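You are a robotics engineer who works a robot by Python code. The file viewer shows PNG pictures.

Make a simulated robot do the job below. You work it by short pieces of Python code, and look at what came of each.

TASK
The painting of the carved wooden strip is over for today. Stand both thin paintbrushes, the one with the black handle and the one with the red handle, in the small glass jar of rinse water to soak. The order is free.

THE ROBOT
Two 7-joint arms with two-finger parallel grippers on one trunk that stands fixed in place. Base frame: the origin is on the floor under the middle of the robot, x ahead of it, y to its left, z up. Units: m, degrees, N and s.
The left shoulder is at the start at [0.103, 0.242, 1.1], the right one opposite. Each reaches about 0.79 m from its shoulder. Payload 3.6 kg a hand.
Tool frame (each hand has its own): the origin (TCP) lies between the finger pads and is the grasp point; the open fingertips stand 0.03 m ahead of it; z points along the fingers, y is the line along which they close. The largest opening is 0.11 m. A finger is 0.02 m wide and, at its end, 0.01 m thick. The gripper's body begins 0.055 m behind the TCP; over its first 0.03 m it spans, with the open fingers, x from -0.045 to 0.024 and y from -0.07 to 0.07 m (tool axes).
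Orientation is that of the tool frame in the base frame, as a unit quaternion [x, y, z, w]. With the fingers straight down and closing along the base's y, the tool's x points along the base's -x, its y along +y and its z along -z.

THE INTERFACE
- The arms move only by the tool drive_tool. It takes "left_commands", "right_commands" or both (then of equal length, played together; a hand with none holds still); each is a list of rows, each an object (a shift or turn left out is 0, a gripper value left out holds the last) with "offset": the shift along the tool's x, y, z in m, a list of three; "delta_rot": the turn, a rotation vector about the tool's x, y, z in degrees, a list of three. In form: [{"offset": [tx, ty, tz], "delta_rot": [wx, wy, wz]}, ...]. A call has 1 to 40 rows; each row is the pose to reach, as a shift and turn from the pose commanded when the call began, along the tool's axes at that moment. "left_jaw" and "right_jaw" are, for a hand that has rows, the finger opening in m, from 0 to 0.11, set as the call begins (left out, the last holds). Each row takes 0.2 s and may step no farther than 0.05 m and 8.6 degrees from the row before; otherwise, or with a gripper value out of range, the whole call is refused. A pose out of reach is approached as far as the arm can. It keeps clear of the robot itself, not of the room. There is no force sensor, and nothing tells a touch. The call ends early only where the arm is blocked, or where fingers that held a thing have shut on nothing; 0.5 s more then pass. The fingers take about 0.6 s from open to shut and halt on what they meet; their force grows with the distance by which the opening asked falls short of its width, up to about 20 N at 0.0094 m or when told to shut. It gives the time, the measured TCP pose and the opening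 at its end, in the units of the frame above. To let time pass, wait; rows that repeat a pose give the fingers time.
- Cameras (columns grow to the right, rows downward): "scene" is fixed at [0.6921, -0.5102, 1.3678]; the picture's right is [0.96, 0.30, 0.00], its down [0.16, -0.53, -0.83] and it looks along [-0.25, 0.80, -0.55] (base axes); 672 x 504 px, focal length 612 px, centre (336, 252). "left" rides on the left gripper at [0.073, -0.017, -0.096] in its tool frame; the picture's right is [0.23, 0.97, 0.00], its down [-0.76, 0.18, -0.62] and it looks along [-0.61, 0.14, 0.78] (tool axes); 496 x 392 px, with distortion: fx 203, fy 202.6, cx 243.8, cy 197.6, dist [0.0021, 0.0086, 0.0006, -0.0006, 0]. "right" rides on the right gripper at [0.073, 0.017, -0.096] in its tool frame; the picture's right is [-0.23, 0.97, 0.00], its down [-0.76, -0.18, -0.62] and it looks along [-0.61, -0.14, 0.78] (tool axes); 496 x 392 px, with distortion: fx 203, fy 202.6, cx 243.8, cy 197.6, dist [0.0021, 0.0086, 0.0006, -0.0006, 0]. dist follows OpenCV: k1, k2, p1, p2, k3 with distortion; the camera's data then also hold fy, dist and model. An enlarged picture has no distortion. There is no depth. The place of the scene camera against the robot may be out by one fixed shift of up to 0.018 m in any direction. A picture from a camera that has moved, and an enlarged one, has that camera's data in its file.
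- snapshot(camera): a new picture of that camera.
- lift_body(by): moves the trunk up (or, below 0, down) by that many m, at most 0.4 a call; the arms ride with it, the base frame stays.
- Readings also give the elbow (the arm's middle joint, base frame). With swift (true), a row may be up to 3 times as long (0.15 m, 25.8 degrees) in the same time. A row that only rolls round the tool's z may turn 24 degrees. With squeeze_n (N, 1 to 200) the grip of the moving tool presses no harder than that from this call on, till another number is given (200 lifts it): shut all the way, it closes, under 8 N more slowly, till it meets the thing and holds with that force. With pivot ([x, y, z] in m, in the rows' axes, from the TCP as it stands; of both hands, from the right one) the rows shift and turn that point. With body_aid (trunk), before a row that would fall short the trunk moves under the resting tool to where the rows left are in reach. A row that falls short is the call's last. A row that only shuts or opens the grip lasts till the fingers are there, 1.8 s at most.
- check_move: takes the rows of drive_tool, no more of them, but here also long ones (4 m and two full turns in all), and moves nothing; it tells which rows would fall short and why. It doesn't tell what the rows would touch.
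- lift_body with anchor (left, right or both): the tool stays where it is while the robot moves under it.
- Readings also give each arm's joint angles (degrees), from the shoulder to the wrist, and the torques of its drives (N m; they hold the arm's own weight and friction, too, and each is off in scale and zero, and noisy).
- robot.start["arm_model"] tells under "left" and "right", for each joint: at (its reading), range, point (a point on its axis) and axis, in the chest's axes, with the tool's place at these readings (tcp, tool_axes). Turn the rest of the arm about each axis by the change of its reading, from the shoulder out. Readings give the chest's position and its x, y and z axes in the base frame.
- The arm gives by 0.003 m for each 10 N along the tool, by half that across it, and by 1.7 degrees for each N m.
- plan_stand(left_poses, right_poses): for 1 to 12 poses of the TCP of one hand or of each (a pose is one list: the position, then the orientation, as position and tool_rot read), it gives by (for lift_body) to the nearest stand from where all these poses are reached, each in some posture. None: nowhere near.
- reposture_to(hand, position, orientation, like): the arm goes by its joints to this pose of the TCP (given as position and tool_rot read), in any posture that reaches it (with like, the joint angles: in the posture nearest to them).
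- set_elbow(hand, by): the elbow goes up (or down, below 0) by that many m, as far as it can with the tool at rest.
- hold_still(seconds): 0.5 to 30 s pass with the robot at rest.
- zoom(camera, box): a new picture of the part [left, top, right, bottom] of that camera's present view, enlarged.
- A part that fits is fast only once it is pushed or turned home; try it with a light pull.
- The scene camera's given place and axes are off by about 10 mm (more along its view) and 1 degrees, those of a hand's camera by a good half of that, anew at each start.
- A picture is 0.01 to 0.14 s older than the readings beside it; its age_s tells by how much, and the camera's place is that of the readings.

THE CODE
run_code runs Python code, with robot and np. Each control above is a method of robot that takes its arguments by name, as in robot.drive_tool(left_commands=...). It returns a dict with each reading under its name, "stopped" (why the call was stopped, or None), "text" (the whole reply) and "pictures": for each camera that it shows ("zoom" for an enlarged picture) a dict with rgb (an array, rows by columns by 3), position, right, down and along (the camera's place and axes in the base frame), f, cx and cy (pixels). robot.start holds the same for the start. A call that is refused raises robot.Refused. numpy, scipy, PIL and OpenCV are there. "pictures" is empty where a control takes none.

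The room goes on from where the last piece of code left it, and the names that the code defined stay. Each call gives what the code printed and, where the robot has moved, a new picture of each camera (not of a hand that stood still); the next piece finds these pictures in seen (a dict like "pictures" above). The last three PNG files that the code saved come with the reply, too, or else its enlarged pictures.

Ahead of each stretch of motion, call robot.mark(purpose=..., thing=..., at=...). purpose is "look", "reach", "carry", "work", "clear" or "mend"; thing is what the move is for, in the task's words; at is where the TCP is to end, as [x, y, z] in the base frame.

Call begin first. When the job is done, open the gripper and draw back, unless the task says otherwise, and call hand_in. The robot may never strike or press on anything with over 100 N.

Request:
begin()

```text
The code runs in /workdir/runs/start0.
time_s: 0.0
left_position: [0.4747, 0.3172, 1.1108]
left_tool_rot: [0.0, 1.0, 0.0, 0.0]
left_grip_width: 0.1101
left_joint angles: [138.8, 57.5, -99.2, 100.5, 163.8, -135.9, 96.0]
left_joint torques: [10.75, -4.2, 6.91, -1.36, 0.0, -0.01, -0.07]
left_elbow: [0.2621, 0.4915, 1.2074]
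right_position: [0.5177, -0.1555, 1.1082]
right_tool_rot: [-0.001, 1.0, 0.0, -0.001]
right_grip_width: 0.11
right_joint angles: [137.0, 31.3, -101.6, 89.5, -102.2, 119.6, -163.7]
right_joint torques: [14.41, 0.47, 7.66, -1.97, 0.28, 0.2, 0.15]
right_elbow: [0.3405, -0.3777, 1.2536]
trunk travel left (down, up): [-0.217, 0.546]
chest position: [0.0838, 0.0007, 1.1047]
chest axes: [[0.9727, 0.0004, -0.2321], [-0.0004, 1.0, -0.0001], [0.2321, 0.0002, 0.9727]]
at 0 s; pictures: scene, right, left
```

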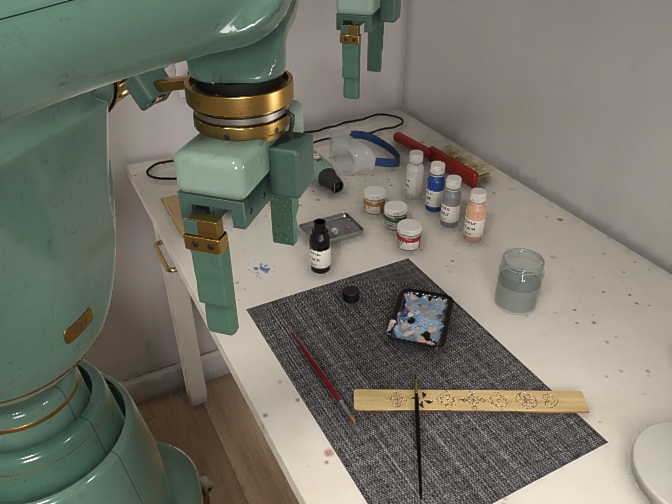

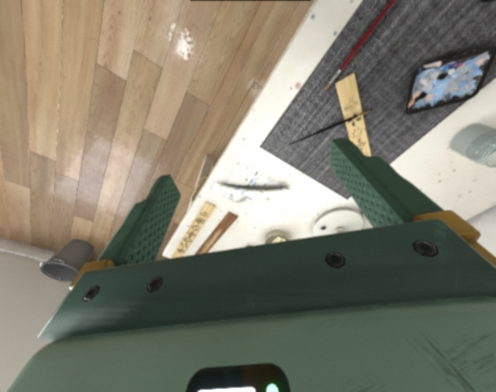

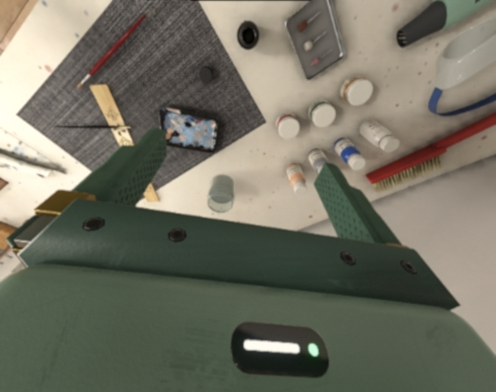

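```python
import json
print(robot.start.keys())
for k,v in robot.start['pictures'].items():
    print(k,{a:(b if a!='rgb' else b.shape) for a,b in v.items()})
print(robot.start['arm_model'])
from PIL import Image
Z={}
Z['a']=robot.zoom(camera='scene',box=[270,310,470,504])['pictures']['zoom']
Z['jar']=robot.zoom(camera='scene',box=[465,230,577,330])['pictures']['zoom']
Z['r']=robot.zoom(camera='right',box=[270,0,430,160])['pictures']['zoom']
for k,v in Z.items():
    print(k,{a:(b if a!='rgb' else b.shape) for a,b in v.items()})
```

```text
dict_keys(['stopped', 'text', 'time_s', 'left_position', 'left_tool_rot', 'left_grip_width', 'left_joint angles', 'left_joint torques', 'left_elbow', 'right_position', 'right_tool_rot', 'right_grip_width', 'right_joint angles', 'right_joint torques', 'right_elbow', 'trunk travel left (down, up)', 'chest position', 'chest axes', 'pictures', 'arm_model'])
scene {'position': array([ 0.6921, -0.5102,  1.3678]), 'right': array([0.9552, 0.296 , 0.    ]), 'down': array([ 0.1633, -0.5269, -0.8341]), 'along': array([-0.2469,  0.7967, -0.5517]), 'f': 611.6, 'cx': 336.0, 'cy': 252.0, 'age_s': 0.13, 'rgb': (504, 672, 3)}
right {'position': array([ 0.4447, -0.1387,  1.2041]), 'right': array([ 0.2251,  0.9744, -0.001 ]), 'down': array([ 0.7623, -0.1754,  0.6232]), 'along': array([ 0.6069, -0.141 , -0.7822]), 'f': 203.0, 'cx': 243.8, 'cy': 197.6, 'fy': 202.6, 'dist': array([ 0.0021,  0.0086,  0.0006, -0.0006,  0.    ]), 'model': 'radial', 'age_s': 0.118, 'rgb': (392, 496, 3)}
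left {'position': array([0.4027, 0.298 , 1.2065]), 'right': array([-0.2302,  0.9731, -0.0014]), 'down': array([0.7612, 0.1809, 0.6228]), 'along': array([ 0.6063,  0.1422, -0.7824]), 'f': 203.0, 'cx': 243.8, 'cy': 197.6, 'fy': 202.6, 'dist': array([ 0.0021,  0.0086,  0.0006, -0.0006,  0.    ]), 'model': 'radial', 'age_s': 0.103, 'rgb': (392, 496, 3)}
{'left': {'at': [138.79, 57.47, -99.22, 100.52, 163.79, -135.93, 96.01], 'range': [[-66.0, 170.0], [-23.0, 147.0], [-147.0, 147.0], [2.0, 144.0], [-164.0, 164.0], [-164.0, 164.0], [-172.0, 172.0]], 'point': [[0.0192, 0.1736, 0.0002], [0.0192, 0.2416, 0.0002], [0.0524, 0.3205, 0.0381], [0.1492, 0.4892, 0.1417], [0.2175, 0.4482, 0.1964], [0.3336, 0.3159, 0.2823], [0.3463, 0.3159, 0.2288]], 'axis': [[0.0, -1.0, -0.0001], [-0.7527, -0.0001, 0.6583], [-0.354, -0.8431, -0.4048], [0.6541, 0.0862, -0.7515], [-0.5926, 0.6759, -0.4382], [-0.9539, 0.0894, 0.2865], [-0.2322, 0.0001, 0.9727]], 'slides': [False, False, False, False, False, False, False], 'tcp': [0.3777, 0.3159, 0.0975], 'tool_axes': [[-0.9727, -0.0014, -0.2322], [-0.0014, 1.0, -0.0004], [0.2322, -0.0001, -0.9727]]}, 'right': {'at': [137.04, 31.32, -101.58, 89.49, -102.24, 119.56, -163.73], 'range': [[-66.0, 170.0], [-23.0, 147.0], [-147.0, 147.0], [2.0, 144.0], [-164.0, 164.0], [-164.0, 164.0], [-172.0, 172.0]], 'point': [[0.0193, -0.1738, 0.0001], [0.0193, -0.2418, 0.0001], [0.0737, -0.2904, 0.0587], [0.2152, -0.3796, 0.2022], [0.278, -0.3182, 0.2426], [0.3757, -0.1553, 0.29], [0.3885, -0.1553, 0.2365]], 'axis': [[0.0, -1.0, -0.0001], [0.7322, 0.0001, -0.6811], [0.5819, -0.5198, 0.6255], [-0.6462, 0.1715, 0.7436], [0.499, 0.8322, 0.2417], [-0.1205, 0.831, -0.5431], [0.2317, -0.0003, -0.9728]], 'slides': [False, False, False, False, False, False, False], 'tcp': [0.4198, -0.1553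, 0.1051], 'tool_axes': [[-0.9728, -0.0006, -0.2317], [-0.0005, 1.0, -0.0004], [0.2317, -0.0003, -0.9728]]}}
a {'position': array([ 0.6921, -0.5102,  1.3678]), 'right': array([0.9552, 0.296 , 0.    ]), 'down': array([ 0.1633, -0.5269, -0.8341]), 'along': array([-0.2469,  0.7967, -0.5517]), 'f': 1588.8, 'cx': 247.7, 'cy': -150.7, 'age_s': 0.13, 'rgb': (504, 672, 3)}
jar {'position': array([ 0.6921, -0.5102,  1.3678]), 'right': array([0.9552, 0.296 , 0.    ]), 'down': array([ 0.1633, -0.5269, -0.8341]), 'along': array([-0.2469,  0.7967, -0.5517]), 'f': 3082.3, 'cx': -596.4, 'cy': 110.9, 'age_s': 0.13, 'rgb': (504, 672, 3)}
r {'position': array([ 0.4447, -0.1387,  1.2041]), 'right': array([ 0.2251,  0.9744, -0.001 ]), 'down': array([ 0.7623, -0.1754,  0.6232]), 'along': array([ 0.6069, -0.141 , -0.7822]), 'f': 496.5, 'cx': -10.3, 'cy': 479.6, 'age_s': 0.118, 'rgb': (388, 496, 3)}
at 0 s; pictures: 002_zoom.png, 003_zoom.png, 004_zoom.png
```

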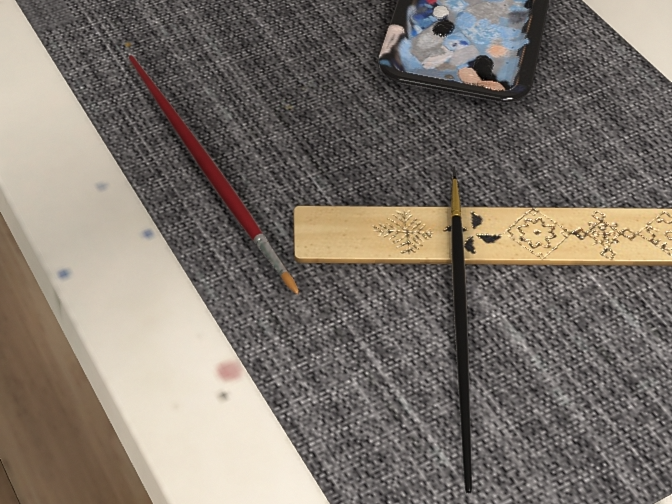

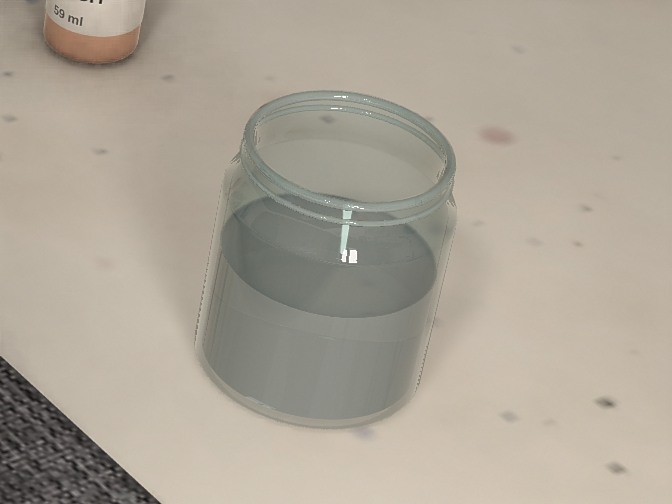

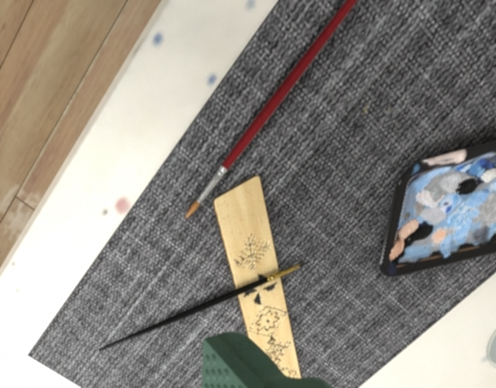

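```python
Z['l']=robot.zoom(camera='left',box=[10,0,190,160])['pictures']['zoom']
Z['lj']=robot.zoom(camera='left',box=[180,155,270,226])['pictures']['zoom']
Z['rj']=robot.zoom(camera='right',box=[410,105,496,175])['pictures']['zoom']
for k in ['l','lj','rj']:
    v=Z[k];print(k,{a:(b if a!='rgb' else b.shape) for a,b in v.items()})
```

```text
l {'position': array([0.4027, 0.298 , 1.2065]), 'right': array([-0.2302,  0.9731, -0.0014]), 'down': array([0.7612, 0.1809, 0.6228]), 'along': array([ 0.6063,  0.1422, -0.7824]), 'f': 495.2, 'cx': 592.5, 'cy': 478.4, 'age_s': 0.103, 'rgb': (388, 496, 3)}
lj {'position': array([0.4027, 0.298 , 1.2065]), 'right': array([-0.2302,  0.9731, -0.0014]), 'down': array([0.7612, 0.1809, 0.6228]), 'along': array([ 0.6063,  0.1422, -0.7824]), 'f': 1106.9, 'cx': 350.3, 'cy': 232.6, 'age_s': 0.103, 'rgb': (388, 496, 3)}
rj {'position': array([ 0.4447, -0.1387,  1.2041]), 'right': array([ 0.2251,  0.9744, -0.001 ]), 'down': array([ 0.7623, -0.1754,  0.6232]), 'along': array([ 0.6069, -0.141 , -0.7822]), 'f': 1125.9, 'cx': -895.2, 'cy': 511.7, 'age_s': 0.118, 'rgb': (388, 496, 3)}
at 0 s; pictures: 005_zoom.png, 006_zoom.png, 007_zoom.png
```

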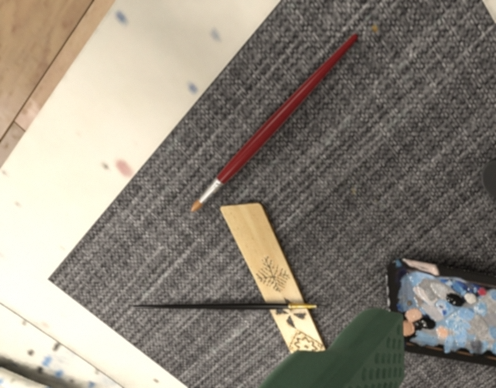

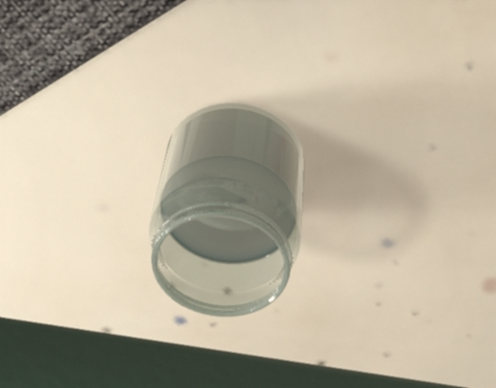

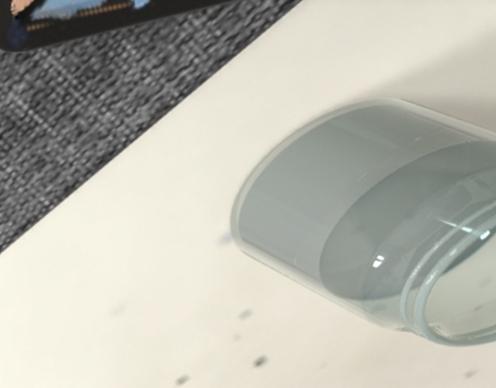

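```python
import cv2
from scipy.spatial.transform import Rotation as Rot
from scipy.optimize import least_squares
np.set_printoptions(precision=4,suppress=True,linewidth=160)
S=robot.start['pictures']
def camR(p): return np.array([p['right'],p['down'],p['along']]).T
def norm_xy(p,uv):
    if 'dist' in p and p.get('dist') is not None:
        K=np.array([[p['f'],0,p['cx']],[0,p.get('fy',p['f']),p['cy']],[0,0,1]])
        return cv2.undistortPoints(np.array([[uv]],float),K,np.array(p['dist']))[0,0]
    return np.array([(uv[0]-p['cx'])/p['f'],(uv[1]-p['cy'])/p['f']])
def ray(p,uv):
    x=norm_xy(p,uv); d=camR(p)@np.array([x[0],x[1],1]); return np.array(p['position']),d/np.linalg.norm(d)
def tri(rs):
    A=np.zeros((3,3));b=np.zeros(3)
    for o,d in rs:
        M=np.eye(3)-np.outer(d,d);A+=M;b+=M@o
    X=np.linalg.solve(A,b)
    return X,[np.linalg.norm(np.cross(X-o,d)) for o,d in rs]
def onz(p,uv,z):
    o,d=ray(p,uv);return o+d*(z-o[2])/d[2]
def proj(p,X):
    c=camR(p).T@(np.array(X)-p['position']);x=c[:2]/c[2]
    if p.get('dist') is not None:
        k1,k2,p1,p2,k3=p['dist'];r2=x@x
        x=x*(1+k1*r2+k2*r2**2)+np.array([2*p1*x[0]*x[1]+p2*(r2+2*x[0]**2),p1*(r2+2*x[1]**2)+2*p2*x[0]*x[1]])
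    return np.array([p['f']*x[0]+p['cx'],p.get('fy',p['f'])*x[1]+p['cy']])
obs={
'red_tip':[('s',Z['a'],(297.5,293)),('r',Z['r'],(187,218)),('l',Z['l'],(193,211))],
'red_fer':[('s',Z['a'],(257,236)),('r',Z['r'],(225,167.5)),('l',Z['l'],(220,180))],
'red_end':[('s',Z['a'],(131,56)),('l',Z['l'],(357,36))],
'blk_end':[('s',Z['a'],(468.5,492)),('r',Z['r'],(101,348)),('l',Z['l'],(134,305.5))],
'blk_fer':[('s',Z['a'],(456.5,216)),('r',Z['r'],(267,279.5)),('l',Z['l'],(287,306))],
'blk_fer2':[('s',Z['a'],(455,179)),('r',Z['r'],(298,266.5)),('l',Z['l'],(317,306.5))],
'strip1':[('s',Z['a'],(294.5,207)),('r',Z['r'],(259,175.5)),('l',Z['l'],(260,203))],
'strip2':[('s',Z['a'],(295,258)),('r',Z['r'],(214,199)),('l',Z['l'],(220.5,207))],
'pink':[('s',Z['a'],(229,371)),('r',Z['r'],(122.5,205)),('l',Z['l'],(124,168))],
'dot':[('s',Z['a'],(223,396)),('r',Z['r'],(105,212)),('l',Z['l'],(105,167))],
'blue1':[('s',Z['a'],(148,234)),('r',Z['r'],(211.5,79.5)),('l',Z['l'],(193,87.5))],
'blue2':[('s',Z['a'],(64,274)),('r',Z['r'],(157.5,39)),('l',Z['l'],(121.5,17))],
'blue3':[('s',Z['a'],(101,186)),('r',Z['r'],(251,3)),('l',Z['l'],(216,35))],
'matc':[('r',Z['r'],(28,354)),('l',Z['l'],(48,279))],
'jblue':[('s',Z['jar'],(364,433)),('r',Z['rj'],(225,239))],
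'jd1':[('s',Z['jar'],(605,402)),('r',Z['rj'],(260.5,362)),('l',Z['lj'],(107,330))],
'jd2':[('s',Z['jar'],(617,468)),('r',Z['rj'],(182,381))],
'jd3':[('s',Z['jar'],(508,416)),('r',Z['rj'],(244,314))],
'jpink':[('s',Z['jar'],(496,135)),('l',Z['lj'],(490,285))],
'rim':[('s',Z['jar'],(349,150)),('l',Z['lj'],(221,261))],
'mat2':[('s',S['scene'],(410,258.5)),('l',S['left'],(266,122))],
}
for k,v in obs.items():
    X,e=tri([ray(p,uv) for c,p,uv in v]);print(k,X,np.array(e))
    h=[ray(p,uv) for c,p,uv in v if c!='s']
    if len(h)==2: print('    hands',*tri(h))
```

```text
red_tip [ 0.5594 -0.0008  0.7581] [0.0019 0.0041 0.0037]
    hands [ 0.5605 -0.0021  0.7542] [np.float64(0.0034334714440349464), np.float64(0.003433471444035223)]
red_fer [0.5302 0.0267 0.7598] [0.0022 0.004  0.0035]
    hands [0.531  0.0254 0.7556] [np.float64(0.0031539397915988474), np.float64(0.003153939791598934)]
red_end [0.4173 0.1385 0.761 ] [0.0029 0.0029]
blk_end [ 0.6588 -0.0784  0.7514] [0.0011 0.0033 0.0033]
    hands [ 0.66   -0.0796  0.7489] [np.float64(0.0031134760588033034), np.float64(0.003113476058803162)]
blk_fer [0.6229 0.0655 0.7634] [0.0034 0.0038 0.0051]
    hands [0.6234 0.0641 0.7595] [np.float64(0.003901620056304188), np.float64(0.003901620056304006)]
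blk_fer2 [0.6175 0.091  0.7626] [0.0037 0.0046 0.0052]
    hands [0.6188 0.0896 0.7574] [np.float64(0.004049405576546926), np.float64(0.004049405576546853)]
strip1 [0.5417 0.0533 0.7575] [0.0025 0.0042 0.0044]
    hands [0.5422 0.0521 0.7536] [np.float64(0.003810074390713089), np.float64(0.0038100743907131867)]
strip2 [0.5514 0.0209 0.7567] [0.0025 0.0038 0.0035]
    hands [0.5523 0.0194 0.7522] [np.float64(0.002947591816533171), np.float64(0.002947591816533009)]
pink [ 0.5402 -0.0498  0.752 ] [0.0018 0.0036 0.0029]
    hands [ 0.5413 -0.0514  0.7479] [np.float64(0.0026928199546109913), np.float64(0.0026928199546111457)]
dot [ 0.5423 -0.064   0.7523] [0.0018 0.0034 0.0025]
    hands [ 0.5436 -0.0656  0.748 ] [np.float64(0.0023144183428805607), np.float64(0.002314418342880674)]
blue1 [0.4743 0.017  0.7532] [0.0025 0.0041 0.0036]
    hands [0.4746 0.0154 0.7485] [np.float64(0.0031240516792636884), np.float64(0.0031240516792638297)]
blue2 [ 0.4441 -0.0201  0.7535] [0.0022 0.0038 0.0029]
    hands [ 0.4443 -0.0217  0.749 ] [np.float64(0.0026219808110036747), np.float64(0.0026219808110036513)]
blue3 [0.4396 0.0403 0.7542] [0.0026 0.0042 0.0033]
    hands [0.4397 0.0389 0.7494] [np.float64(0.0029329991322029707), np.float64(0.002932999132202859)]
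matc [ 0.6522 -0.1493  0.7461] [0.0025 0.0025]
    hands [ 0.6522 -0.1493  0.7461] [np.float64(0.0024579783657588112), np.float64(0.0024579783657587622)]
jblue [0.7555 0.2804 0.7586] [0.003 0.003]
jd1 [0.8084 0.2733 0.795 ] [0.0116 0.0157 0.0073]
    hands [0.7877 0.2674 0.8106] [np.float64(0.006413156744829481), np.float64(0.006413156744829329)]
jd2 [0.8303 0.2883 0.7574] [0.0025 0.0025]
jd3 [0.798  0.3032 0.7577] [0.003 0.003]
jpink [0.7872 0.47   0.7492] [0.0101 0.0101]
rim [0.7316 0.3174 0.8325] [0.0084 0.0084]
mat2 [0.5433 0.3821 0.7576] [0.0096 0.0096]
at 0 s; pictures: none, as the robot has not moved
```

```python
Z['sf']=robot.zoom(camera='scene',box=[150,190,350,345])['pictures']['zoom']
Z['sl']=robot.zoom(camera='scene',box=[305,15,425,110])['pictures']['zoom']
Z['rf']=robot.zoom(camera='right',box=[310,125,410,204])['pictures']['zoom']
```

```text
at 0 s; pictures: 008_zoom.png, 009_zoom.png, 010_zoom.png
```

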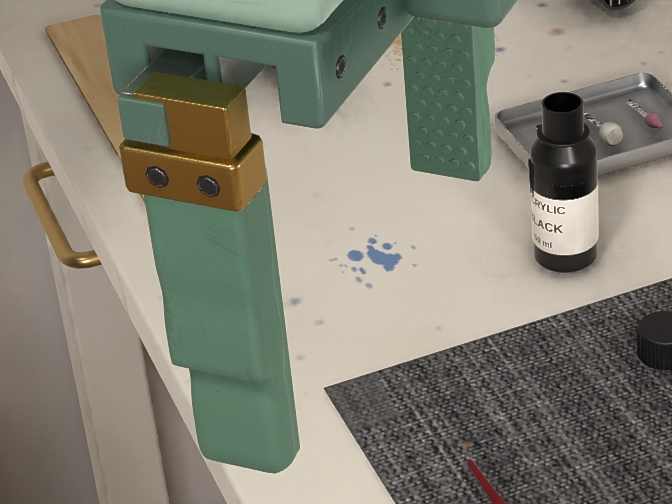

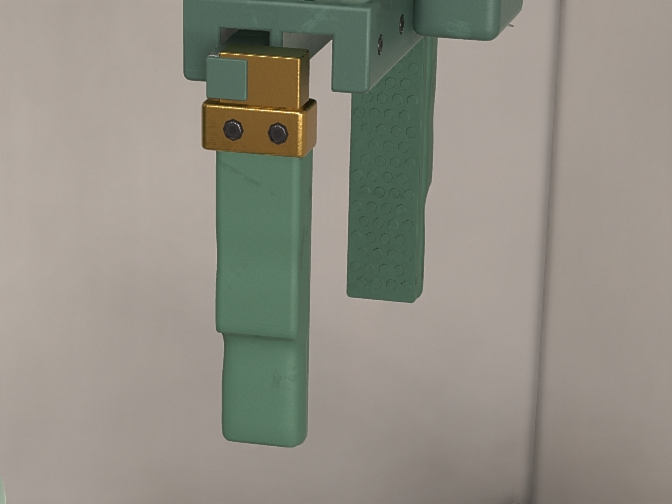

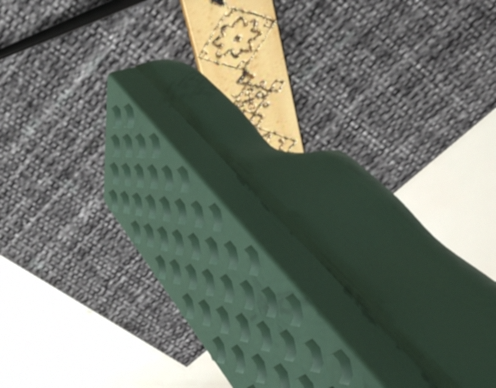

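```python
Z['rf2']=robot.zoom(camera='right',box=[110,160,210,239])['pictures']['zoom']
Z['lf']=robot.zoom(camera='left',box=[105,110,205,189])['pictures']['zoom']
Z['lf2']=robot.zoom(camera='left',box=[290,145,390,224])['pictures']['zoom']
def pose(r,h): return np.array(r[h+'_position']),Rot.from_quat(r[h+'_tool_rot'])
for h,ks in [('right',['sf','rf','rf2']),('left',['sl','lf','lf2'])]:
    p,R=pose(robot.start,h)
    for k in ks:
        print(k)
        for y in [-0.065,-0.055,0.055,0.065]:
            print(y,[proj(Z[k],p+R.apply([x,y,0.03])).round(1) for x in [0.01,-0.01]])
```

```text
sf
-0.065 [array([203.7, 469.8]), array([287.2, 487.9])]
-0.055 [array([224.2, 441.3]), array([306.5, 458.9])]
0.055 [array([409.8, 184.9]), array([480. , 197.1])]
0.065 [array([423.6, 165.7]), array([493. , 177.6])]
rf
-0.065 [array([-758.5,  248.9]), array([-697.1,  351.3])]
-0.055 [array([-696.7,  235.8]), array([-639.5,  340.2])]
0.055 [array([70.3, 74. ]), array([ 68.7, 203.5])]
0.065 [array([149.2,  57.3]), array([140.8, 189.5])]
rf2
-0.065 [array([218.4,  77.2]), array([279.8, 179.6])]
-0.055 [array([280.2,  64.1]), array([337.4, 168.5])]
0.055 [array([1047.2,  -97.7]), array([1045.6,   31.8])]
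0.065 [array([1126.1, -114.4]), array([1117.7,   17.8])]
sl
-0.065 [array([215.5, 469.9]), array([291.6, 478.1])]
-0.055 [array([226.7, 456.9]), array([302.1, 464.9])]
0.055 [array([337.6, 328.4]), array([406.4, 335. ])]
0.065 [array([346.7, 317.9]), array([414.9, 324.4])]
lf
-0.065 [array([230.7, 127.1]), array([236.9, 260.1])]
-0.055 [array([309.6, 144.2]), array([309.1, 274.4])]
0.055 [array([1076.8,  309.9]), array([1017.7,  414.7])]
0.065 [array([1138.5,  323.3]), array([1075.2,  426. ])]
lf2
-0.065 [array([-673.5,  -44.4]), array([-667.2,   88.5])]
-0.055 [array([-594.6,  -27.3]), array([-595.1,  102.8])]
0.055 [array([171.8, 138.2]), array([112.8, 242.9])]
0.065 [array([233.4, 151.6]), array([170.3, 254.2])]
at 0 s; pictures: 011_zoom.png, 012_zoom.png, 013_zoom.png
```

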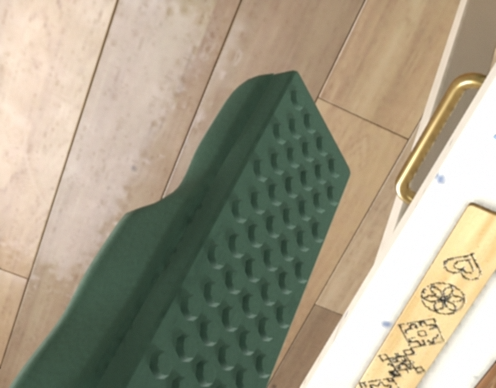

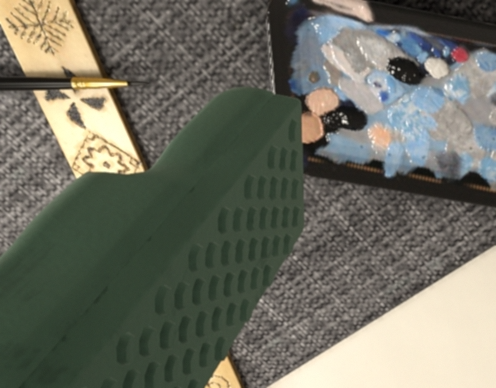

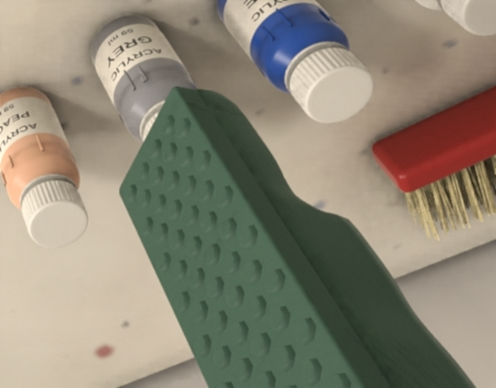

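```python
def corr(p,c,P):
    # P: dict cam-> 6 vec (offset in camera axes, rotvec in camera axes)
    q=dict(p);R=camR(p);u,s,vt=np.linalg.svd(R);R=u@vt
    q['position']=np.array(p['position'])+R@P[c][:3]
    R2=R@Rot.from_rotvec(P[c][3:]).as_matrix()
    q['right'],q['down'],q['along']=R2.T
    return q
pR,RR=pose(robot.start,'right');pL,RL=pose(robot.start,'left')
def fR(x,y): return pR+RR.apply([x,y,0.03])
def fL(x,y): return pL+RL.apply([x,y,0.03])
known=[('r',Z['rf'],(109,72),fR(.01,.055),3),('r',Z['rf'],(105,199),fR(-.01,.055),3),
('r',Z['rf2'],(296,70),fR(.01,-.055),3),('r',Z['rf2'],(351,172),fR(-.01,-.055),3),
('l',Z['lf'],(302,98),fL(.01,-.055),3),('l',Z['lf'],(303,230),fL(-.01,-.055),3),
('l',Z['lf2'],(175,86),fL(.01,.055),3),('l',Z['lf2'],(119,191),fL(-.01,.055),3),
('s',Z['sf'],(410,171),fR(.01,.055),3),('s',Z['sf'],(480,181),fR(-.01,.055),3),('s',Z['sf'],(300,449),fR(-.01,-.055),4),('s',Z['sf'],(200,460),fR(.01,-.065),6),
('s',Z['sl'],(346,297),fL(.01,.055),3),('s',Z['sl'],(414,303),fL(-.01,.055),3),('s',Z['sl'],(221,440),fL(.01,-.065),6),('s',Z['sl'],(297,448),fL(-.01,-.065),6)]
obs['jd1']=obs['jd1'][:2]
obs['jblue'].append(('l',Z['lj'],(0,0)));obs['jblue'].pop()
obs['matc0']=[('s',Z['sf'],(324,388))]; del obs['matc0']
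flat=['pink','dot','blue1','blue2','blue3','jblue','jd1','jd2','jd3','jpink']
def BA(obs,known,flat,verbose=True):
    names=list(obs)
    X0=np.array([tri([ray(p,uv) for c,p,uv in obs[k]])[0] for k in names])
    def unpack(x):
        return {'s':x[0:6],'r':x[6:12],'l':x[12:18]},x[18],x[19:].reshape(-1,3)
    def res(x):
        P,zt,X=unpack(x);r=[]
        r+=list(P['s'][:3]/0.01)+list(P['s'][3:]/np.radians(1))
        for c in 'rl': r+=list(P[c][:3]/0.005)+list(P[c][3:]/np.radians(.6))
        cache={}
        def cc(p,c):
            if id(p) not in cache: cache[id(p)]=corr(p,c,P)
            return cache[id(p)]
        for c,p,uv,Xk,s in known: r+=list((proj(cc(p,c),Xk)-uv)/s)
        for k,Xi in zip(names,X):
            for c,p,uv in obs[k]:
                s=max(1.0,p['f']/(1200 if c=='s' else 500))*(3 if k=='rim' else 1)
                r+=list((proj(cc(p,c),Xi)-uv)/s)
            if k in flat: r.append((Xi[2]-zt)/0.0003)
        return np.array(r)
    x0=np.r_[np.zeros(18),0.75,X0.ravel()]
    sol=least_squares(res,x0,loss='soft_l1',f_scale=2,x_scale=0.01)
    P,zt,X=unpack(sol.x)
    cov=np.linalg.inv(sol.jac.T@sol.jac);sd=np.sqrt(np.diag(cov))
    if verbose:
        for c in P: print(c,P[c][:3],np.degrees(P[c][3:]))
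        print('zt',zt,sd[18],'cost',sol.cost)
        for i,k in enumerate(names): print(k,X[i],sd[19+3*i:22+3*i],[ (proj(corr(p,c,P),X[i])-uv).round(1) for c,p,uv in obs[k]])
        for c,p,uv,Xk,s in known: print(c,(proj(corr(p,c,P),Xk)-uv).round(1),end=';')
    return P,zt,dict(zip(names,X))
P,zt,XX=BA(obs,known,flat)
```

```text
s [ 0.0032 -0.0018  0.0026] [-0.6022 -0.3334  0.0281]
r [-0.0046  0.0017  0.0038] [0.9493 0.3242 0.309 ]
l [0.0013 0.0063 0.0009] [-0.2285 -0.5568  0.8672]
zt 0.7481344163108083 0.0019119209831211848 cost 18.78636976431028
red_tip [ 0.5592 -0.0028  0.7542] [0.0015 0.001  0.002 ] [array([ 0.7, -0.2]), array([-0.3, -0.6]), array([-0.1,  0.1])]
red_fer [0.5301 0.0252 0.7554] [0.0014 0.001  0.0019] [array([ 1.1, -0. ]), array([-0.1, -0.3]), array([-0.2, -0.4])]
red_end [0.4186 0.1369 0.7523] [0.0013 0.001  0.002 ] [array([0.3, 0. ]), array([-0. , -0.1])]
blk_end [ 0.6583 -0.0814  0.7487] [0.0018 0.0011 0.0022] [array([-1.1, -0.5]), array([-1.3,  1. ]), array([0.9, 0.4])]
blk_fer [0.6233 0.0634 0.7602] [0.0015 0.0011 0.0019] [array([-1.2,  0.2]), array([0. , 0.5]), array([0.3, 0.5])]
blk_fer2 [0.618  0.089  0.7593] [0.0015 0.0011 0.0019] [array([0. , 0.9]), array([ 0.9, -0.1]), array([-0.4,  0.1])]
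strip1 [0.5418 0.0518 0.7532] [0.0014 0.001  0.0019] [array([ 0.3, -0.4]), array([-0.5, -0.5]), array([0. , 0.3])]
strip2 [0.5514 0.0192 0.7525] [0.0014 0.001  0.0019] [array([0.1, 0.2]), array([0.3, 0.3]), array([-0.1, -0.5])]
pink [ 0.5397 -0.0518  0.7481] [0.0015 0.001  0.0019] [array([ 0.1, -0.3]), array([-0.,  0.]), array([-0.2, -0. ])]
dot [ 0.5416 -0.066   0.7481] [0.0015 0.001  0.0019] [array([0.6, 0.1]), array([0.1, 0.1]), array([-0. , -0.7])]
blue1 [0.4738 0.0157 0.7481] [0.0014 0.001  0.0019] [array([-0.2,  0.3]), array([ 0.3, -0.2]), array([-0.3,  0.4])]
blue2 [ 0.443  -0.0213  0.7481] [0.0014 0.001  0.0019] [array([-0.1,  0.3]), array([ 0.4, -0.1]), array([-0.3,  0.2])]
blue3 [0.4388 0.0397 0.7481] [0.0014 0.001  0.0019] [array([0.7, 0.4]), array([0.2, 0.1]), array([-0. , -0.5])]
matc [ 0.648  -0.1493  0.7486] [0.0021 0.0012 0.0031] [array([0.1, 0.3]), array([ 0. , -0.3])]
jblue [0.7553 0.2846 0.7481] [0.0021 0.0024 0.0019] [array([0.2, 0.2]), array([ 0.1, -0.2])]
jd1 [0.8267 0.3229 0.7481] [0.0024 0.0028 0.0019] [array([ 0.3, -0.7]), array([-0.5, -0.5])]
jd2 [0.8299 0.2908 0.7481] [0.0025 0.0027 0.0019] [array([ 0. , -0.6]), array([-0.4, -0. ])]
jd3 [0.7977 0.3064 0.7481] [0.0023 0.0026 0.0019] [array([-0.1,  0.1]), array([0.1, 0.2])]
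jpink [0.7906 0.4645 0.7482] [0.0022 0.0027 0.0019] [array([-1. ,  2.7]), array([1.4, 1.6])]
rim [0.7348 0.3129 0.8314] [0.0026 0.0032 0.0033] [array([-2.7,  2. ]), array([0.8, 3.8])]
mat2 [0.548  0.3828 0.7495] [0.0021 0.0029 0.0034] [array([-0.8,  0.3]), array([0.2, 1.1])]
r [-1.4 -3.3];r [-1.4  3.2];r [ 0.2 -2.4];r [2.2 3.3];l [ 0.5 -1.7];l [2.4 1.5];l [-0.6 -2.4];l [-2.5  2.7];s [-1.7 -0.2];s [-1.3  2.1];s [ 2.3 -1.8];s [-0.8 -1.8];s [-0.5 -2.3];s [ 0.7 -1.7];s [ 0.4 -1.7];s [ 0.8 -1.6];
at 0 s; pictures: none, as the robot has not moved
```

```python
Z['red']=robot.zoom(camera='scene',box=[255,322,395,427])['pictures']['zoom']
Z['blk']=robot.zoom(camera='scene',box=[335,372,511,504])['pictures']['zoom']
def draw(p,c,polys,name=None,scale=1):
    q=corr(p,c,P);im=cv2.resize(p['rgb'].copy(),None,fx=scale,fy=scale,interpolation=cv2.INTER_CUBIC)
    for pts,col in polys:
        uv=np.array([proj(q,X) for X in pts])*scale
        for u in uv: cv2.circle(im,(int(round(u[0]*8)),int(round(u[1]*8))),8,col,-1,cv2.LINE_AA,3)
    if name: Image.fromarray(im).save(name)
    return im
def circ(c,r,n=48): return [np.array(c)+r*np.array([np.cos(a),np.sin(a),0]) for a in np.linspace(0,2*np.pi,n,endpoint=False)]
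rimpts=[('s',Z['jar'],[(248,140),(262,110),(300,96),(340,95),(385,104),(425,126),(451,165),(440,192),(400,207),(350,205),(300,192),(262,166)]),
('l',Z['lj'],[(155,255),(168,223),(220,207),(265,222),(288,262),(272,299),(225,313),(175,295)]),
('r',Z['rj'],[(420,315),(432,280),(460,247),(485,228),(432,338),(470,342)])]
basepts=[('s',Z['jar'],[(199,360),(222,393),(265,418),(320,429),(370,422),(405,403)]),
('l',Z['lj'],[(180,124),(205,108),(235,103),(270,112),(293,132)]),
('r',Z['rj'],[(231,222),(245,180),(280,141),(330,110),(375,98)])]
def fitc(x):
    r=[]
    for c,p,l in rimpts:
        q=corr(p,c,P)
        for uv in l: r.append(np.linalg.norm(onz(q,uv,x[2])[:2]-x[:2])-x[3])
    return np.array(r)*1000
s=least_squares(fitc,[.735,.313,.83,.03]);print(s.x,s.fun.round(1));rim=s.x
def fitb(x):
    r=[]
    for c,p,l in basepts:
        q=corr(p,c,P)
        for uv in l: r.append(np.linalg.norm(onz(q,uv,zt+0.002)[:2]-x[:2])-x[2])
    return np.array(r)*1000
s=least_squares(fitb,[.735,.313,.03]);print(s.x,s.fun.round(1));base=s.x
ims=[draw(Z[k],c,[(circ(rim[:3],rim[3]),(255,0,0)),(circ([base[0],base[1],zt+.002],base[2]),(0,0,255))]) for k,c in [('jar','s'),('lj','l'),('rj','r')]]
ims[0]=cv2.resize(ims[0],(517,388))
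Image.fromarray(np.hstack(ims)).save('jar.png')
Image.fromarray(cv2.resize(Z['red']['rgb'],None,fx=1.5,fy=1.5,interpolation=cv2.INTER_CUBIC)).save('red.png')
Image.fromarray(cv2.resize(Z['blk']['rgb'],None,fx=1.5,fy=1.5,interpolation=cv2.INTER_CUBIC)).save('blk.png')
print(Z['red']['f'],Z['blk']['f'])
```

```text
[0.7346 0.3134 0.8321 0.0301] [-1.  -0.4 -0.2 -0.1  0.4 -0.2  0.5  1.5  1.1 -0.5 -0.6 -1.1  0.3  2.8  3.   1.8 -0.8 -1.  -1.3 -1.  -0.3 -1.2 -1.4 -1.9  0.9  0.8]
[0.7346 0.3134 0.0338] [-0.6 -0.1  0.5  0.3 -0.3  0.5  0.9  0.4  0.4  0.3 -0.2 -0.7 -0.7 -0.4 -0.2  0. ]
2935.5 2335.1
at 0 s; pictures: jar.png, red.png, blk.png
```

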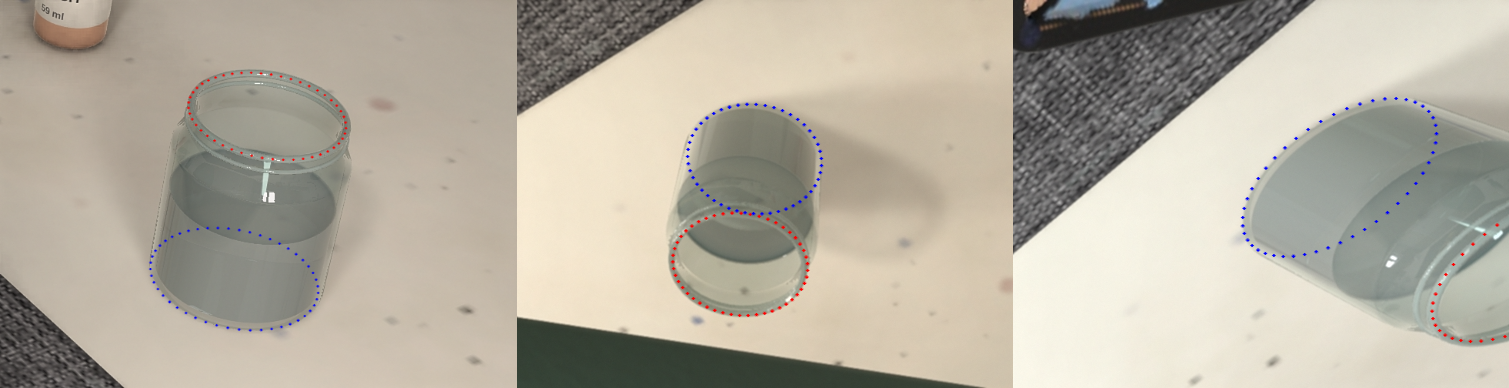

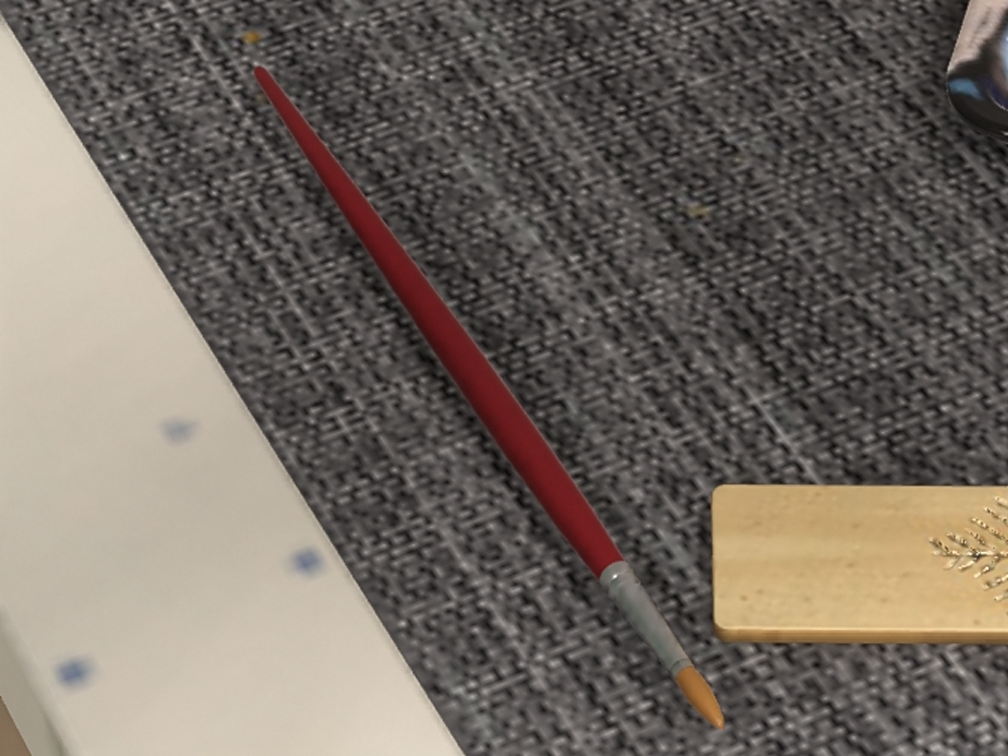

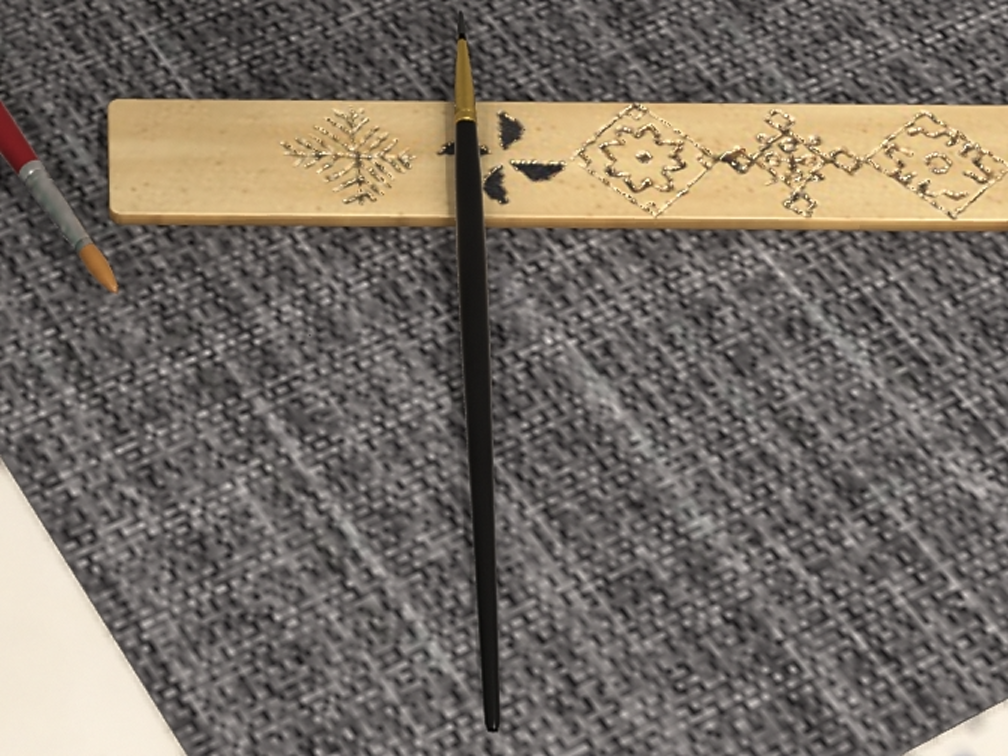

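```python
AM=robot.start['arm_model']
def chest(r): return np.array(r['chest position']),np.array(r['chest axes']).T
def FK(h,q,ch):
    m=AM[h];R=np.eye(3);t=np.zeros(3);pts=[];axs=[]
    for i in range(7):
        a=np.array(m['axis'][i]);a=a/np.linalg.norm(a);p=np.array(m['point'][i])
        pts.append(R@p+t);axs.append(R@a)
        Ri=cv2.Rodrigues(a*np.radians(q[i]-m['at'][i]))[0]
        t=t+R@(p-Ri@p);R=R@Ri
    tcp=R@np.array(m['tcp'])+t;Rt=R@np.array(m['tool_axes']).T
    c,C=ch
    return c+C@tcp,C@Rt,np.array([c+C@p for p in pts]),np.array([C@a for a in axs])
ch0=chest(robot.start)
for h in ['left','right']:
    o=FK(h,robot.start[h+'_joint angles'],ch0);print(o[0],o[1],o[2],o[3],sep='\n')
sc=corr(Z['blk'],'s',P)
blk_tip=onz(sc,(461/1.5,10/1.5),0.7605);blk_end=onz(sc,(492/1.5,730/1.5),0.751)
sc=corr(Z['red'],'s',P)
red_tip=onz(sc,(723/1.5,727/1.5),0.7545);red_end=onz(sc,(258/1.5,68/1.5),0.7515)
print(blk_tip,blk_end,np.linalg.norm(blk_tip-blk_end),red_tip,red_end,np.linalg.norm(red_tip-red_end))
def unit(v): v=np.array(v,float);return v/np.linalg.norm(v)
def frame(x,z):
    z=unit(z);x=unit(np.array(x)-z*(z@x));return Rot.from_matrix(np.array([x,np.cross(z,x),z]).T)
def grasp(tip,end,sgn,tilt=0,s=0.12):
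    d=unit(tip-end);g=tip-d*s;d=unit([d[0],d[1],0]);t=np.radians(tilt)
    z=np.array([0,0,-1])*np.cos(t)+d*np.sin(t)
    R=frame(sgn*d,z);return g-z*0.027,R
J=np.array([0.7346,0.3134,0.748])
def jarpose(yaw,lean,sgn,tilt=0,s=0.12,up=0):
    u=np.array([np.cos(np.radians(yaw)),np.sin(np.radians(yaw)),0]);a=np.radians(lean);b=np.radians(lean+tilt)
    d=-u*np.sin(a)-np.array([0,0,1])*np.cos(a)
    tip=J+np.array([0,0,0.008])-u*np.tan(a)*0.04
    g=tip-d*(s+up);z=u*np.cos(b)-np.array([0,0,1])*np.sin(b)
    return g-z*0.027,frame(sgn*d,z)
def pl(p,R): return list(map(float,p))+list(map(float,R.as_quat()))
for h in ['left','right']:
  for nm,tp,en in [('red',red_tip,red_end),('blk',blk_tip,blk_end)]:
    for sg in [1,-1]:
        print(h,nm,sg,robot.plan_stand(**{h+'_poses':[pl(*grasp(tp,en,sg))]})['text'])
  for yaw in [-45,0,45,90]:
    print(h,'jar',yaw,robot.plan_stand(**{h+'_poses':[pl(*jarpose(yaw,22,-1)),pl(*jarpose(yaw,22,-1,up=0.1))]})['text'])
```

```text
[0.4737 0.3168 1.112 ]
[[-1.     -0.0025  0.0004]
 [-0.0025  1.     -0.0014]
 [-0.0004 -0.0014 -1.    ]]
[[0.1025 0.1743 1.1004]
 [0.1024 0.2423 1.1004]
 [0.1434 0.3213 1.1295]
 [0.2615 0.4901 1.2078]
 [0.3406 0.4492 1.2452]
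 [0.4736 0.3171 1.302 ]
 [0.4736 0.317  1.247 ]]
[[ 0.0004 -1.      0.    ]
 [-0.5795 -0.0003  0.815 ]
 [-0.4375 -0.8436 -0.3113]
 [ 0.4622  0.0861 -0.8826]
 [-0.6787  0.675  -0.2895]
 [-0.8616  0.0889  0.4997]
 [-0.0004  0.0014  1.    ]]
[ 0.5163 -0.1543  1.1091]
[[-1.     -0.0005 -0.0025]
 [-0.0005  1.     -0.0007]
 [ 0.0025 -0.0007 -1.    ]]
[[ 0.1027 -0.1731  1.1003]
 [ 0.1027 -0.2411  1.1003]
 [ 0.1693 -0.2896  1.1447]
 [ 0.3404 -0.3787  1.2513]
 [ 0.4108 -0.3172  1.2759]
 [ 0.5167 -0.1542  1.2992]
 [ 0.5167 -0.1542  1.2442]]
[[ 0.0004 -1.      0.    ]
 [ 0.5535  0.0003 -0.8328]
 [ 0.7119 -0.5191  0.473 ]
 [-0.4553  0.1717  0.8736]
 [ 0.541   0.8327  0.1183]
 [-0.2446  0.8307 -0.5001]
 [-0.0025 -0.0007 -1.    ]]
[0.6158 0.0979 0.7605] [ 0.6589 -0.0832  0.751 ] 0.18641465309457578 [ 0.5594 -0.0034  0.7545] [0.4176 0.1378 0.7515] 0.2001264997762947
left red 1 by: 0.0
left red -1 by: 0.0
left blk 1 by: -0.2
left blk -1 by: -0.2
left jar -45 by: -0.2
left jar 0 by: -0.1
left jar 45 by: -0.2
left jar 90 by: -0.2
right red 1 by: -0.1
right red -1 by: -0.1
right blk 1 by: -0.2
right blk -1 by: -0.2
right jar -45 by: None
right jar 0 by: None
right jar 45 by: None
right jar 90 by: None
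at 0 s; pictures: scene
```

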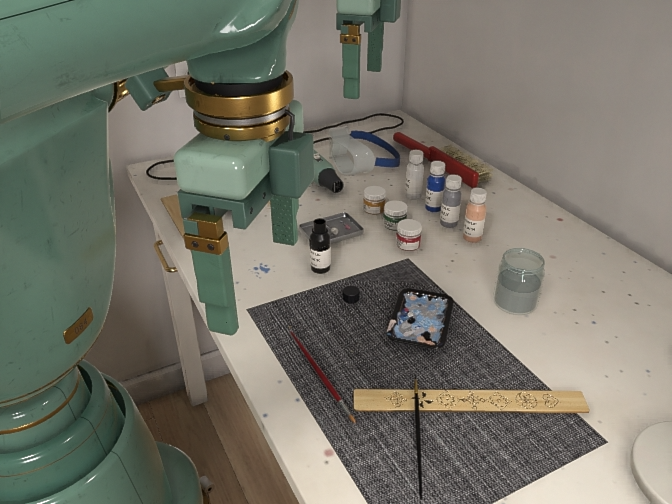

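```python
import time
Rdown=Rot.from_quat([0,1,0,0])
t0=time.time()
for x in np.arange(0.62,0.95,0.02):
    r=robot.plan_stand(left_poses=[pl([x,0.242,0.78],Rdown)]);print(round(x,2),r.get('by'),end=' | ')
print(time.time()-t0, r.keys())
sc=corr(S['scene'],'s',P)
for nm,uv in dict(corner=(126,165),edge=(298,500),blackbottle=(320,268),cap=(351,298),pal1=(388,341),pal2=(444,349),pal3=(452,300),pal4=(402,293),potred=(409,245),peach=(473,238),grey=(450,224),stripend=(588,405),lamp=(635,460),tabfar=(402,110),tabfar2=(671,268)).items():
    print(nm,onz(sc,uv,zt))
```

```text
0.62 -0.1 | 0.64 -0.2 | 0.66 -0.2 | 0.68 -0.2 | 0.7 -0.2 | 0.72 -0.2 | 0.74 -0.2 | 0.76 -0.2 | 0.78 None | 0.8 None | 0.82 None | 0.84 None | 0.86 None | 0.88 None | 0.9 None | 0.92 None | 0.94 None | 1.7164037227630615 dict_keys(['stopped', 'text', 'by', 'pictures'])
corner [-0.1508  0.5645  0.7481]
edge [ 0.5263 -0.1233  0.7481]
blackbottle [0.4053 0.3111 0.7481]
cap [0.4804 0.2466 0.7481]
pal1 [0.5618 0.1643 0.7481]
pal2 [0.6441 0.1718 0.7481]
pal3 [0.638  0.29   0.7481]
pal4 [0.5568 0.2841 0.7481]
potred [0.5383 0.4283 0.7481]
peach [0.6476 0.4869 0.7481]
grey [0.5989 0.5243 0.7481]
stripend [0.8423 0.1217 0.7481]
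lamp [0.8939 0.0476 0.7481]
tabfar [0.3811 1.0851 0.7481]
tabfar2 [0.9872 0.4911 0.7481]
at 0 s; pictures: scene
```

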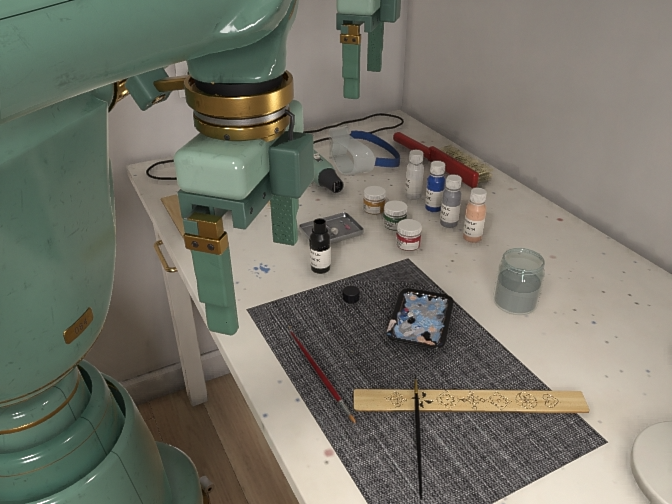

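```python
Rf=frame([0,0,-1],[1,0,-0.6])
def q_by(w):
    r=robot.plan_stand(left_poses=[pl(np.array(w)+Rf.apply([0,0,0.19]),Rf)]);return r.get('by')
for zw in [0.65,0.8,0.95,1.1,1.25]:
    prev='x';out=[]
    for x in np.arange(0.42,0.86,0.01):
        b=q_by([x,0.242,zw])
        if b!=prev: out.append((round(x,2),b));prev=b
        if b is None and x>0.6: break
    print(zw,out)
```

```text
0.65 [(np.float64(0.42), -0.1), (np.float64(0.49), -0.2), (np.float64(0.72), None)]
0.8 [(np.float64(0.42), 0.0), (np.float64(0.49), -0.1), (np.float64(0.6), -0.2), (np.float64(0.76), None)]
0.95 [(np.float64(0.42), 0.0), (np.float64(0.57), -0.1), (np.float64(0.64), -0.2), (np.float64(0.77), None)]
1.1 [(np.float64(0.42), 0.0), (np.float64(0.6), -0.1), (np.float64(0.63), -0.2), (np.float64(0.73), None)]
1.25 [(np.float64(0.42), 0.0), (np.float64(0.66), -0.1), (np.float64(0.67), None)]
at 0 s; pictures: scene
```

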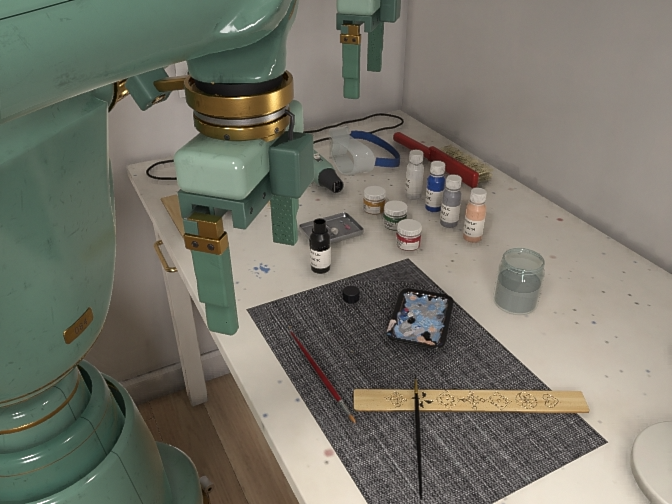

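```python
def chest_at(by):
    xs=np.interp(-by,[0,0.1,0.2],[0.0838,0.127,0.16]);th=np.arcsin(xs/0.361)
    return np.array([xs,0.0007,1.1047+by]),Rot.from_rotvec([0,th,0]).as_matrix()
LIM=np.array(AM['left']['range'])
def swivel(pts):
    s,e,w=pts[1],pts[3],pts[5];n=unit(w-s);v=e-s;v=v-n*(v@n)
    dn=np.array([0,0,-1.]);dn=unit(dn-n*(dn@n));out=np.cross(n,dn)
    return np.degrees(np.arctan2(v@out,v@dn))   # 0 = elbow down, 90 = out to left
def IKsw(h,p,R,sw,q0,ch):
    def f(q):
        t,Rt,pts,_=FK(h,q,ch)
        return np.r_[(t-p)*10,Rot.from_matrix(Rt@R.as_matrix().T).as_rotvec(),np.radians(swivel(pts)-sw)*.3]
    s=least_squares(f,q0,method='lm',max_nfev=300)
    return s.x,s.cost
def wrap(q): return (np.array(q)+180)%360-180
ch=chest_at(-0.15)
def show(nm,p,R,sws=(45,70,95)):
    for sw in sws:
        sols=[]
        for q5,q6 in [(90,-90),(-90,90),(0,-60),(180,-60),(0,60),(180,60)]:
            q,c=IKsw('left',p,R,sw,[90,30,-sw,70,q5,q6,0],ch)
            q=wrap(q)
            if c<1e-8 and not any(np.abs(q-s).max()<1 for s in sols): sols.append(q)
        sols.sort(key=lambda q:q[5])
        print(nm,sw,*[s.round(0) for s in sols])
print(swivel(FK('left',robot.start['left_joint angles'],ch0)[2]))
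show('start',pL+[0,0,-.15],RL,(90,))
for nm,tp,en in [('red',red_tip,red_end),('blk',blk_tip,blk_end)]:
    for sg in [1,-1]: show(nm+str(sg),*grasp(tp,en,sg))
for yaw in [-60,-30,0,30,60]:
    for up in [0,0.1]: show('jar%d up%.1f'%(yaw,up),*jarpose(yaw,22,-1,up=up),sws=(45,80))
```

```text
89.60125692648461
start 90 [ 160.   64. -106.  113.  168. -134.  100.] [ 160.   64. -106.  113. -111.  134. -180.]
red1 45
red1 70 [  97.   26.  -68.  120.  139. -141.  -80.] [  97.   26.  -68.  120. -151.  141.  -10.]
red1 95 [ 120.   29.  -93.  120.  129. -106. -101.] [ 120.   29.  -93.  120. -118.  106.   12.]
red-1 45
red-1 70 [  97.   26.  -68.  120.  139. -141.  100.] [  97.   26.  -68.  120. -151.  141.  170.]
red-1 95 [ 120.   29.  -93.  120.  129. -106.   79.] [ 120.   29.  -93.  120. -118.  106. -168.]
blk1 45 [  96.   -7.  -50.   60.  113. -151.   38.] [ 96.  -7. -50.  60. 168. 151.  93.]
blk1 70 [ 106.   -1.  -71.   60.  120. -128.   28.] [ 106.   -1.  -71.   60. -152.  128.  116.]
blk1 95 [ 118.    0.  -93.   60.  131. -109.   18.] [ 118.    0.  -93.   60. -119.  109.  128.]
blk-1 45 [  96.   -7.  -50.   60.  113. -151. -142.] [ 103.  -15.  131.  -38.  -82. -135. -164.] [ 96.  -7. -50.  60. 168. 151. -87.]
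blk-1 70 [ 106.   -1.  -71.   60.  120. -128. -152.] [ 106.   -1.  -71.   60. -152.  128.  -64.]
blk-1 95 [ 118.    0.  -93.   60.  131. -109. -162.] [ 118.    0.  -93.   60. -119.  109.  -52.]
jar-60 up0.0 45 [ 95.  38. 145. -44. -44. -91. 141.] [ 83.  44. -27.  66. 132. -87. 151.] [ 83.  44. -27.  66. -99.  87. -80.]
jar-60 up0.0 80 [104.  55. -74.  66. 159. -66. 131.] [104.  55. -74.  66. -58.  66. -85.]
jar-60 up0.1 45 [ 99.  40. -36.  60. 132. -89. 159.] [  99.   40.  -36.   60. -100.   89.  -73.]
jar-60 up0.1 80 [119.  49. -81.  60. 160. -70. 142.] [119.  49. -81.  60. -59.  70. -77.]
jar-30 up0.0 45 [  68.   46.  -19.   94.   87.  -65. -174.] [  68.   46.  -19.   94. -128.   65.  -29.]
jar-30 up0.0 80 [  98.   64.  -69.   94.   95.  -34. -174.] [  98.   64.  -68.   94. -102.   34.  -12.]
jar-30 up0.1 45 [  90.   43.  -30.   84.   91.  -71. -168.] [  90.   43.  -30.   84. -129.   72.  -27.]
jar-30 up0.1 80 [ 117.   56.  -79.   84.  105.  -43. -172.] [117.  56. -79.  84. -97.  43. -15.]
jar0 up0.0 45 [  68.   40.  -24.  106.   47.  -80. -126.] [  68.   40.  -24.  106. -178.   80.    9.]
jar0 up0.0 80 [  99.   59.  -71.  106.   47.  -63. -102.] [  99.   59.  -71.  106. -167.   63.   44.]
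jar0 up0.1 45 [  88.   38.  -31.   93.   56.  -85. -128.] [  88.   38.  -31.   93. -173.   85.    3.]
jar0 up0.1 80 [ 116.   53.  -77.   93.   62.  -64. -112.] [ 116.   53.  -77.   93. -153.   64.   33.]
jar30 up0.0 45 [  76.   30.  -35.  102.   32. -111.  -91.] [ 76.  30. -35. 102. 139. 112.  17.]
jar30 up0.0 80 [ 103.   45.  -76.  102.   51. -107.  -65.] [103.  45. -76. 102. 162. 107.  46.]
jar30 up0.1 45 [  92.   29.  -36.   90.   39. -111.  -97.] [ 92.  29. -36.  90. 147. 111.  10.]
jar30 up0.1 80 [ 116.   43.  -77.   90.   58. -102.  -77.] [116.  43. -76.  90. 175. 102.  39.]
jar60 up0.0 45 [  86.   18.  -43.   81.   35. -143.  -57.] [ 86.  18. -43.  81. 102. 143.  10.]
jar60 up0.0 80 [ 106.   29.  -79.   81.   73. -147.  -29.] [106.  29. -79.  81. 135. 147.  32.]
jar60 up0.1 45 [  98.   19.  -41.   73.   36. -139.  -68.] [ 98.  19. -41.  73. 110. 139.   6.]
jar60 up0.1 80 [ 117.   29.  -78.   73.   70. -139.  -46.] [117.  29. -77.  73. 145. 139.  28.]
at 0 s; pictures: none, as the robot has not moved
```

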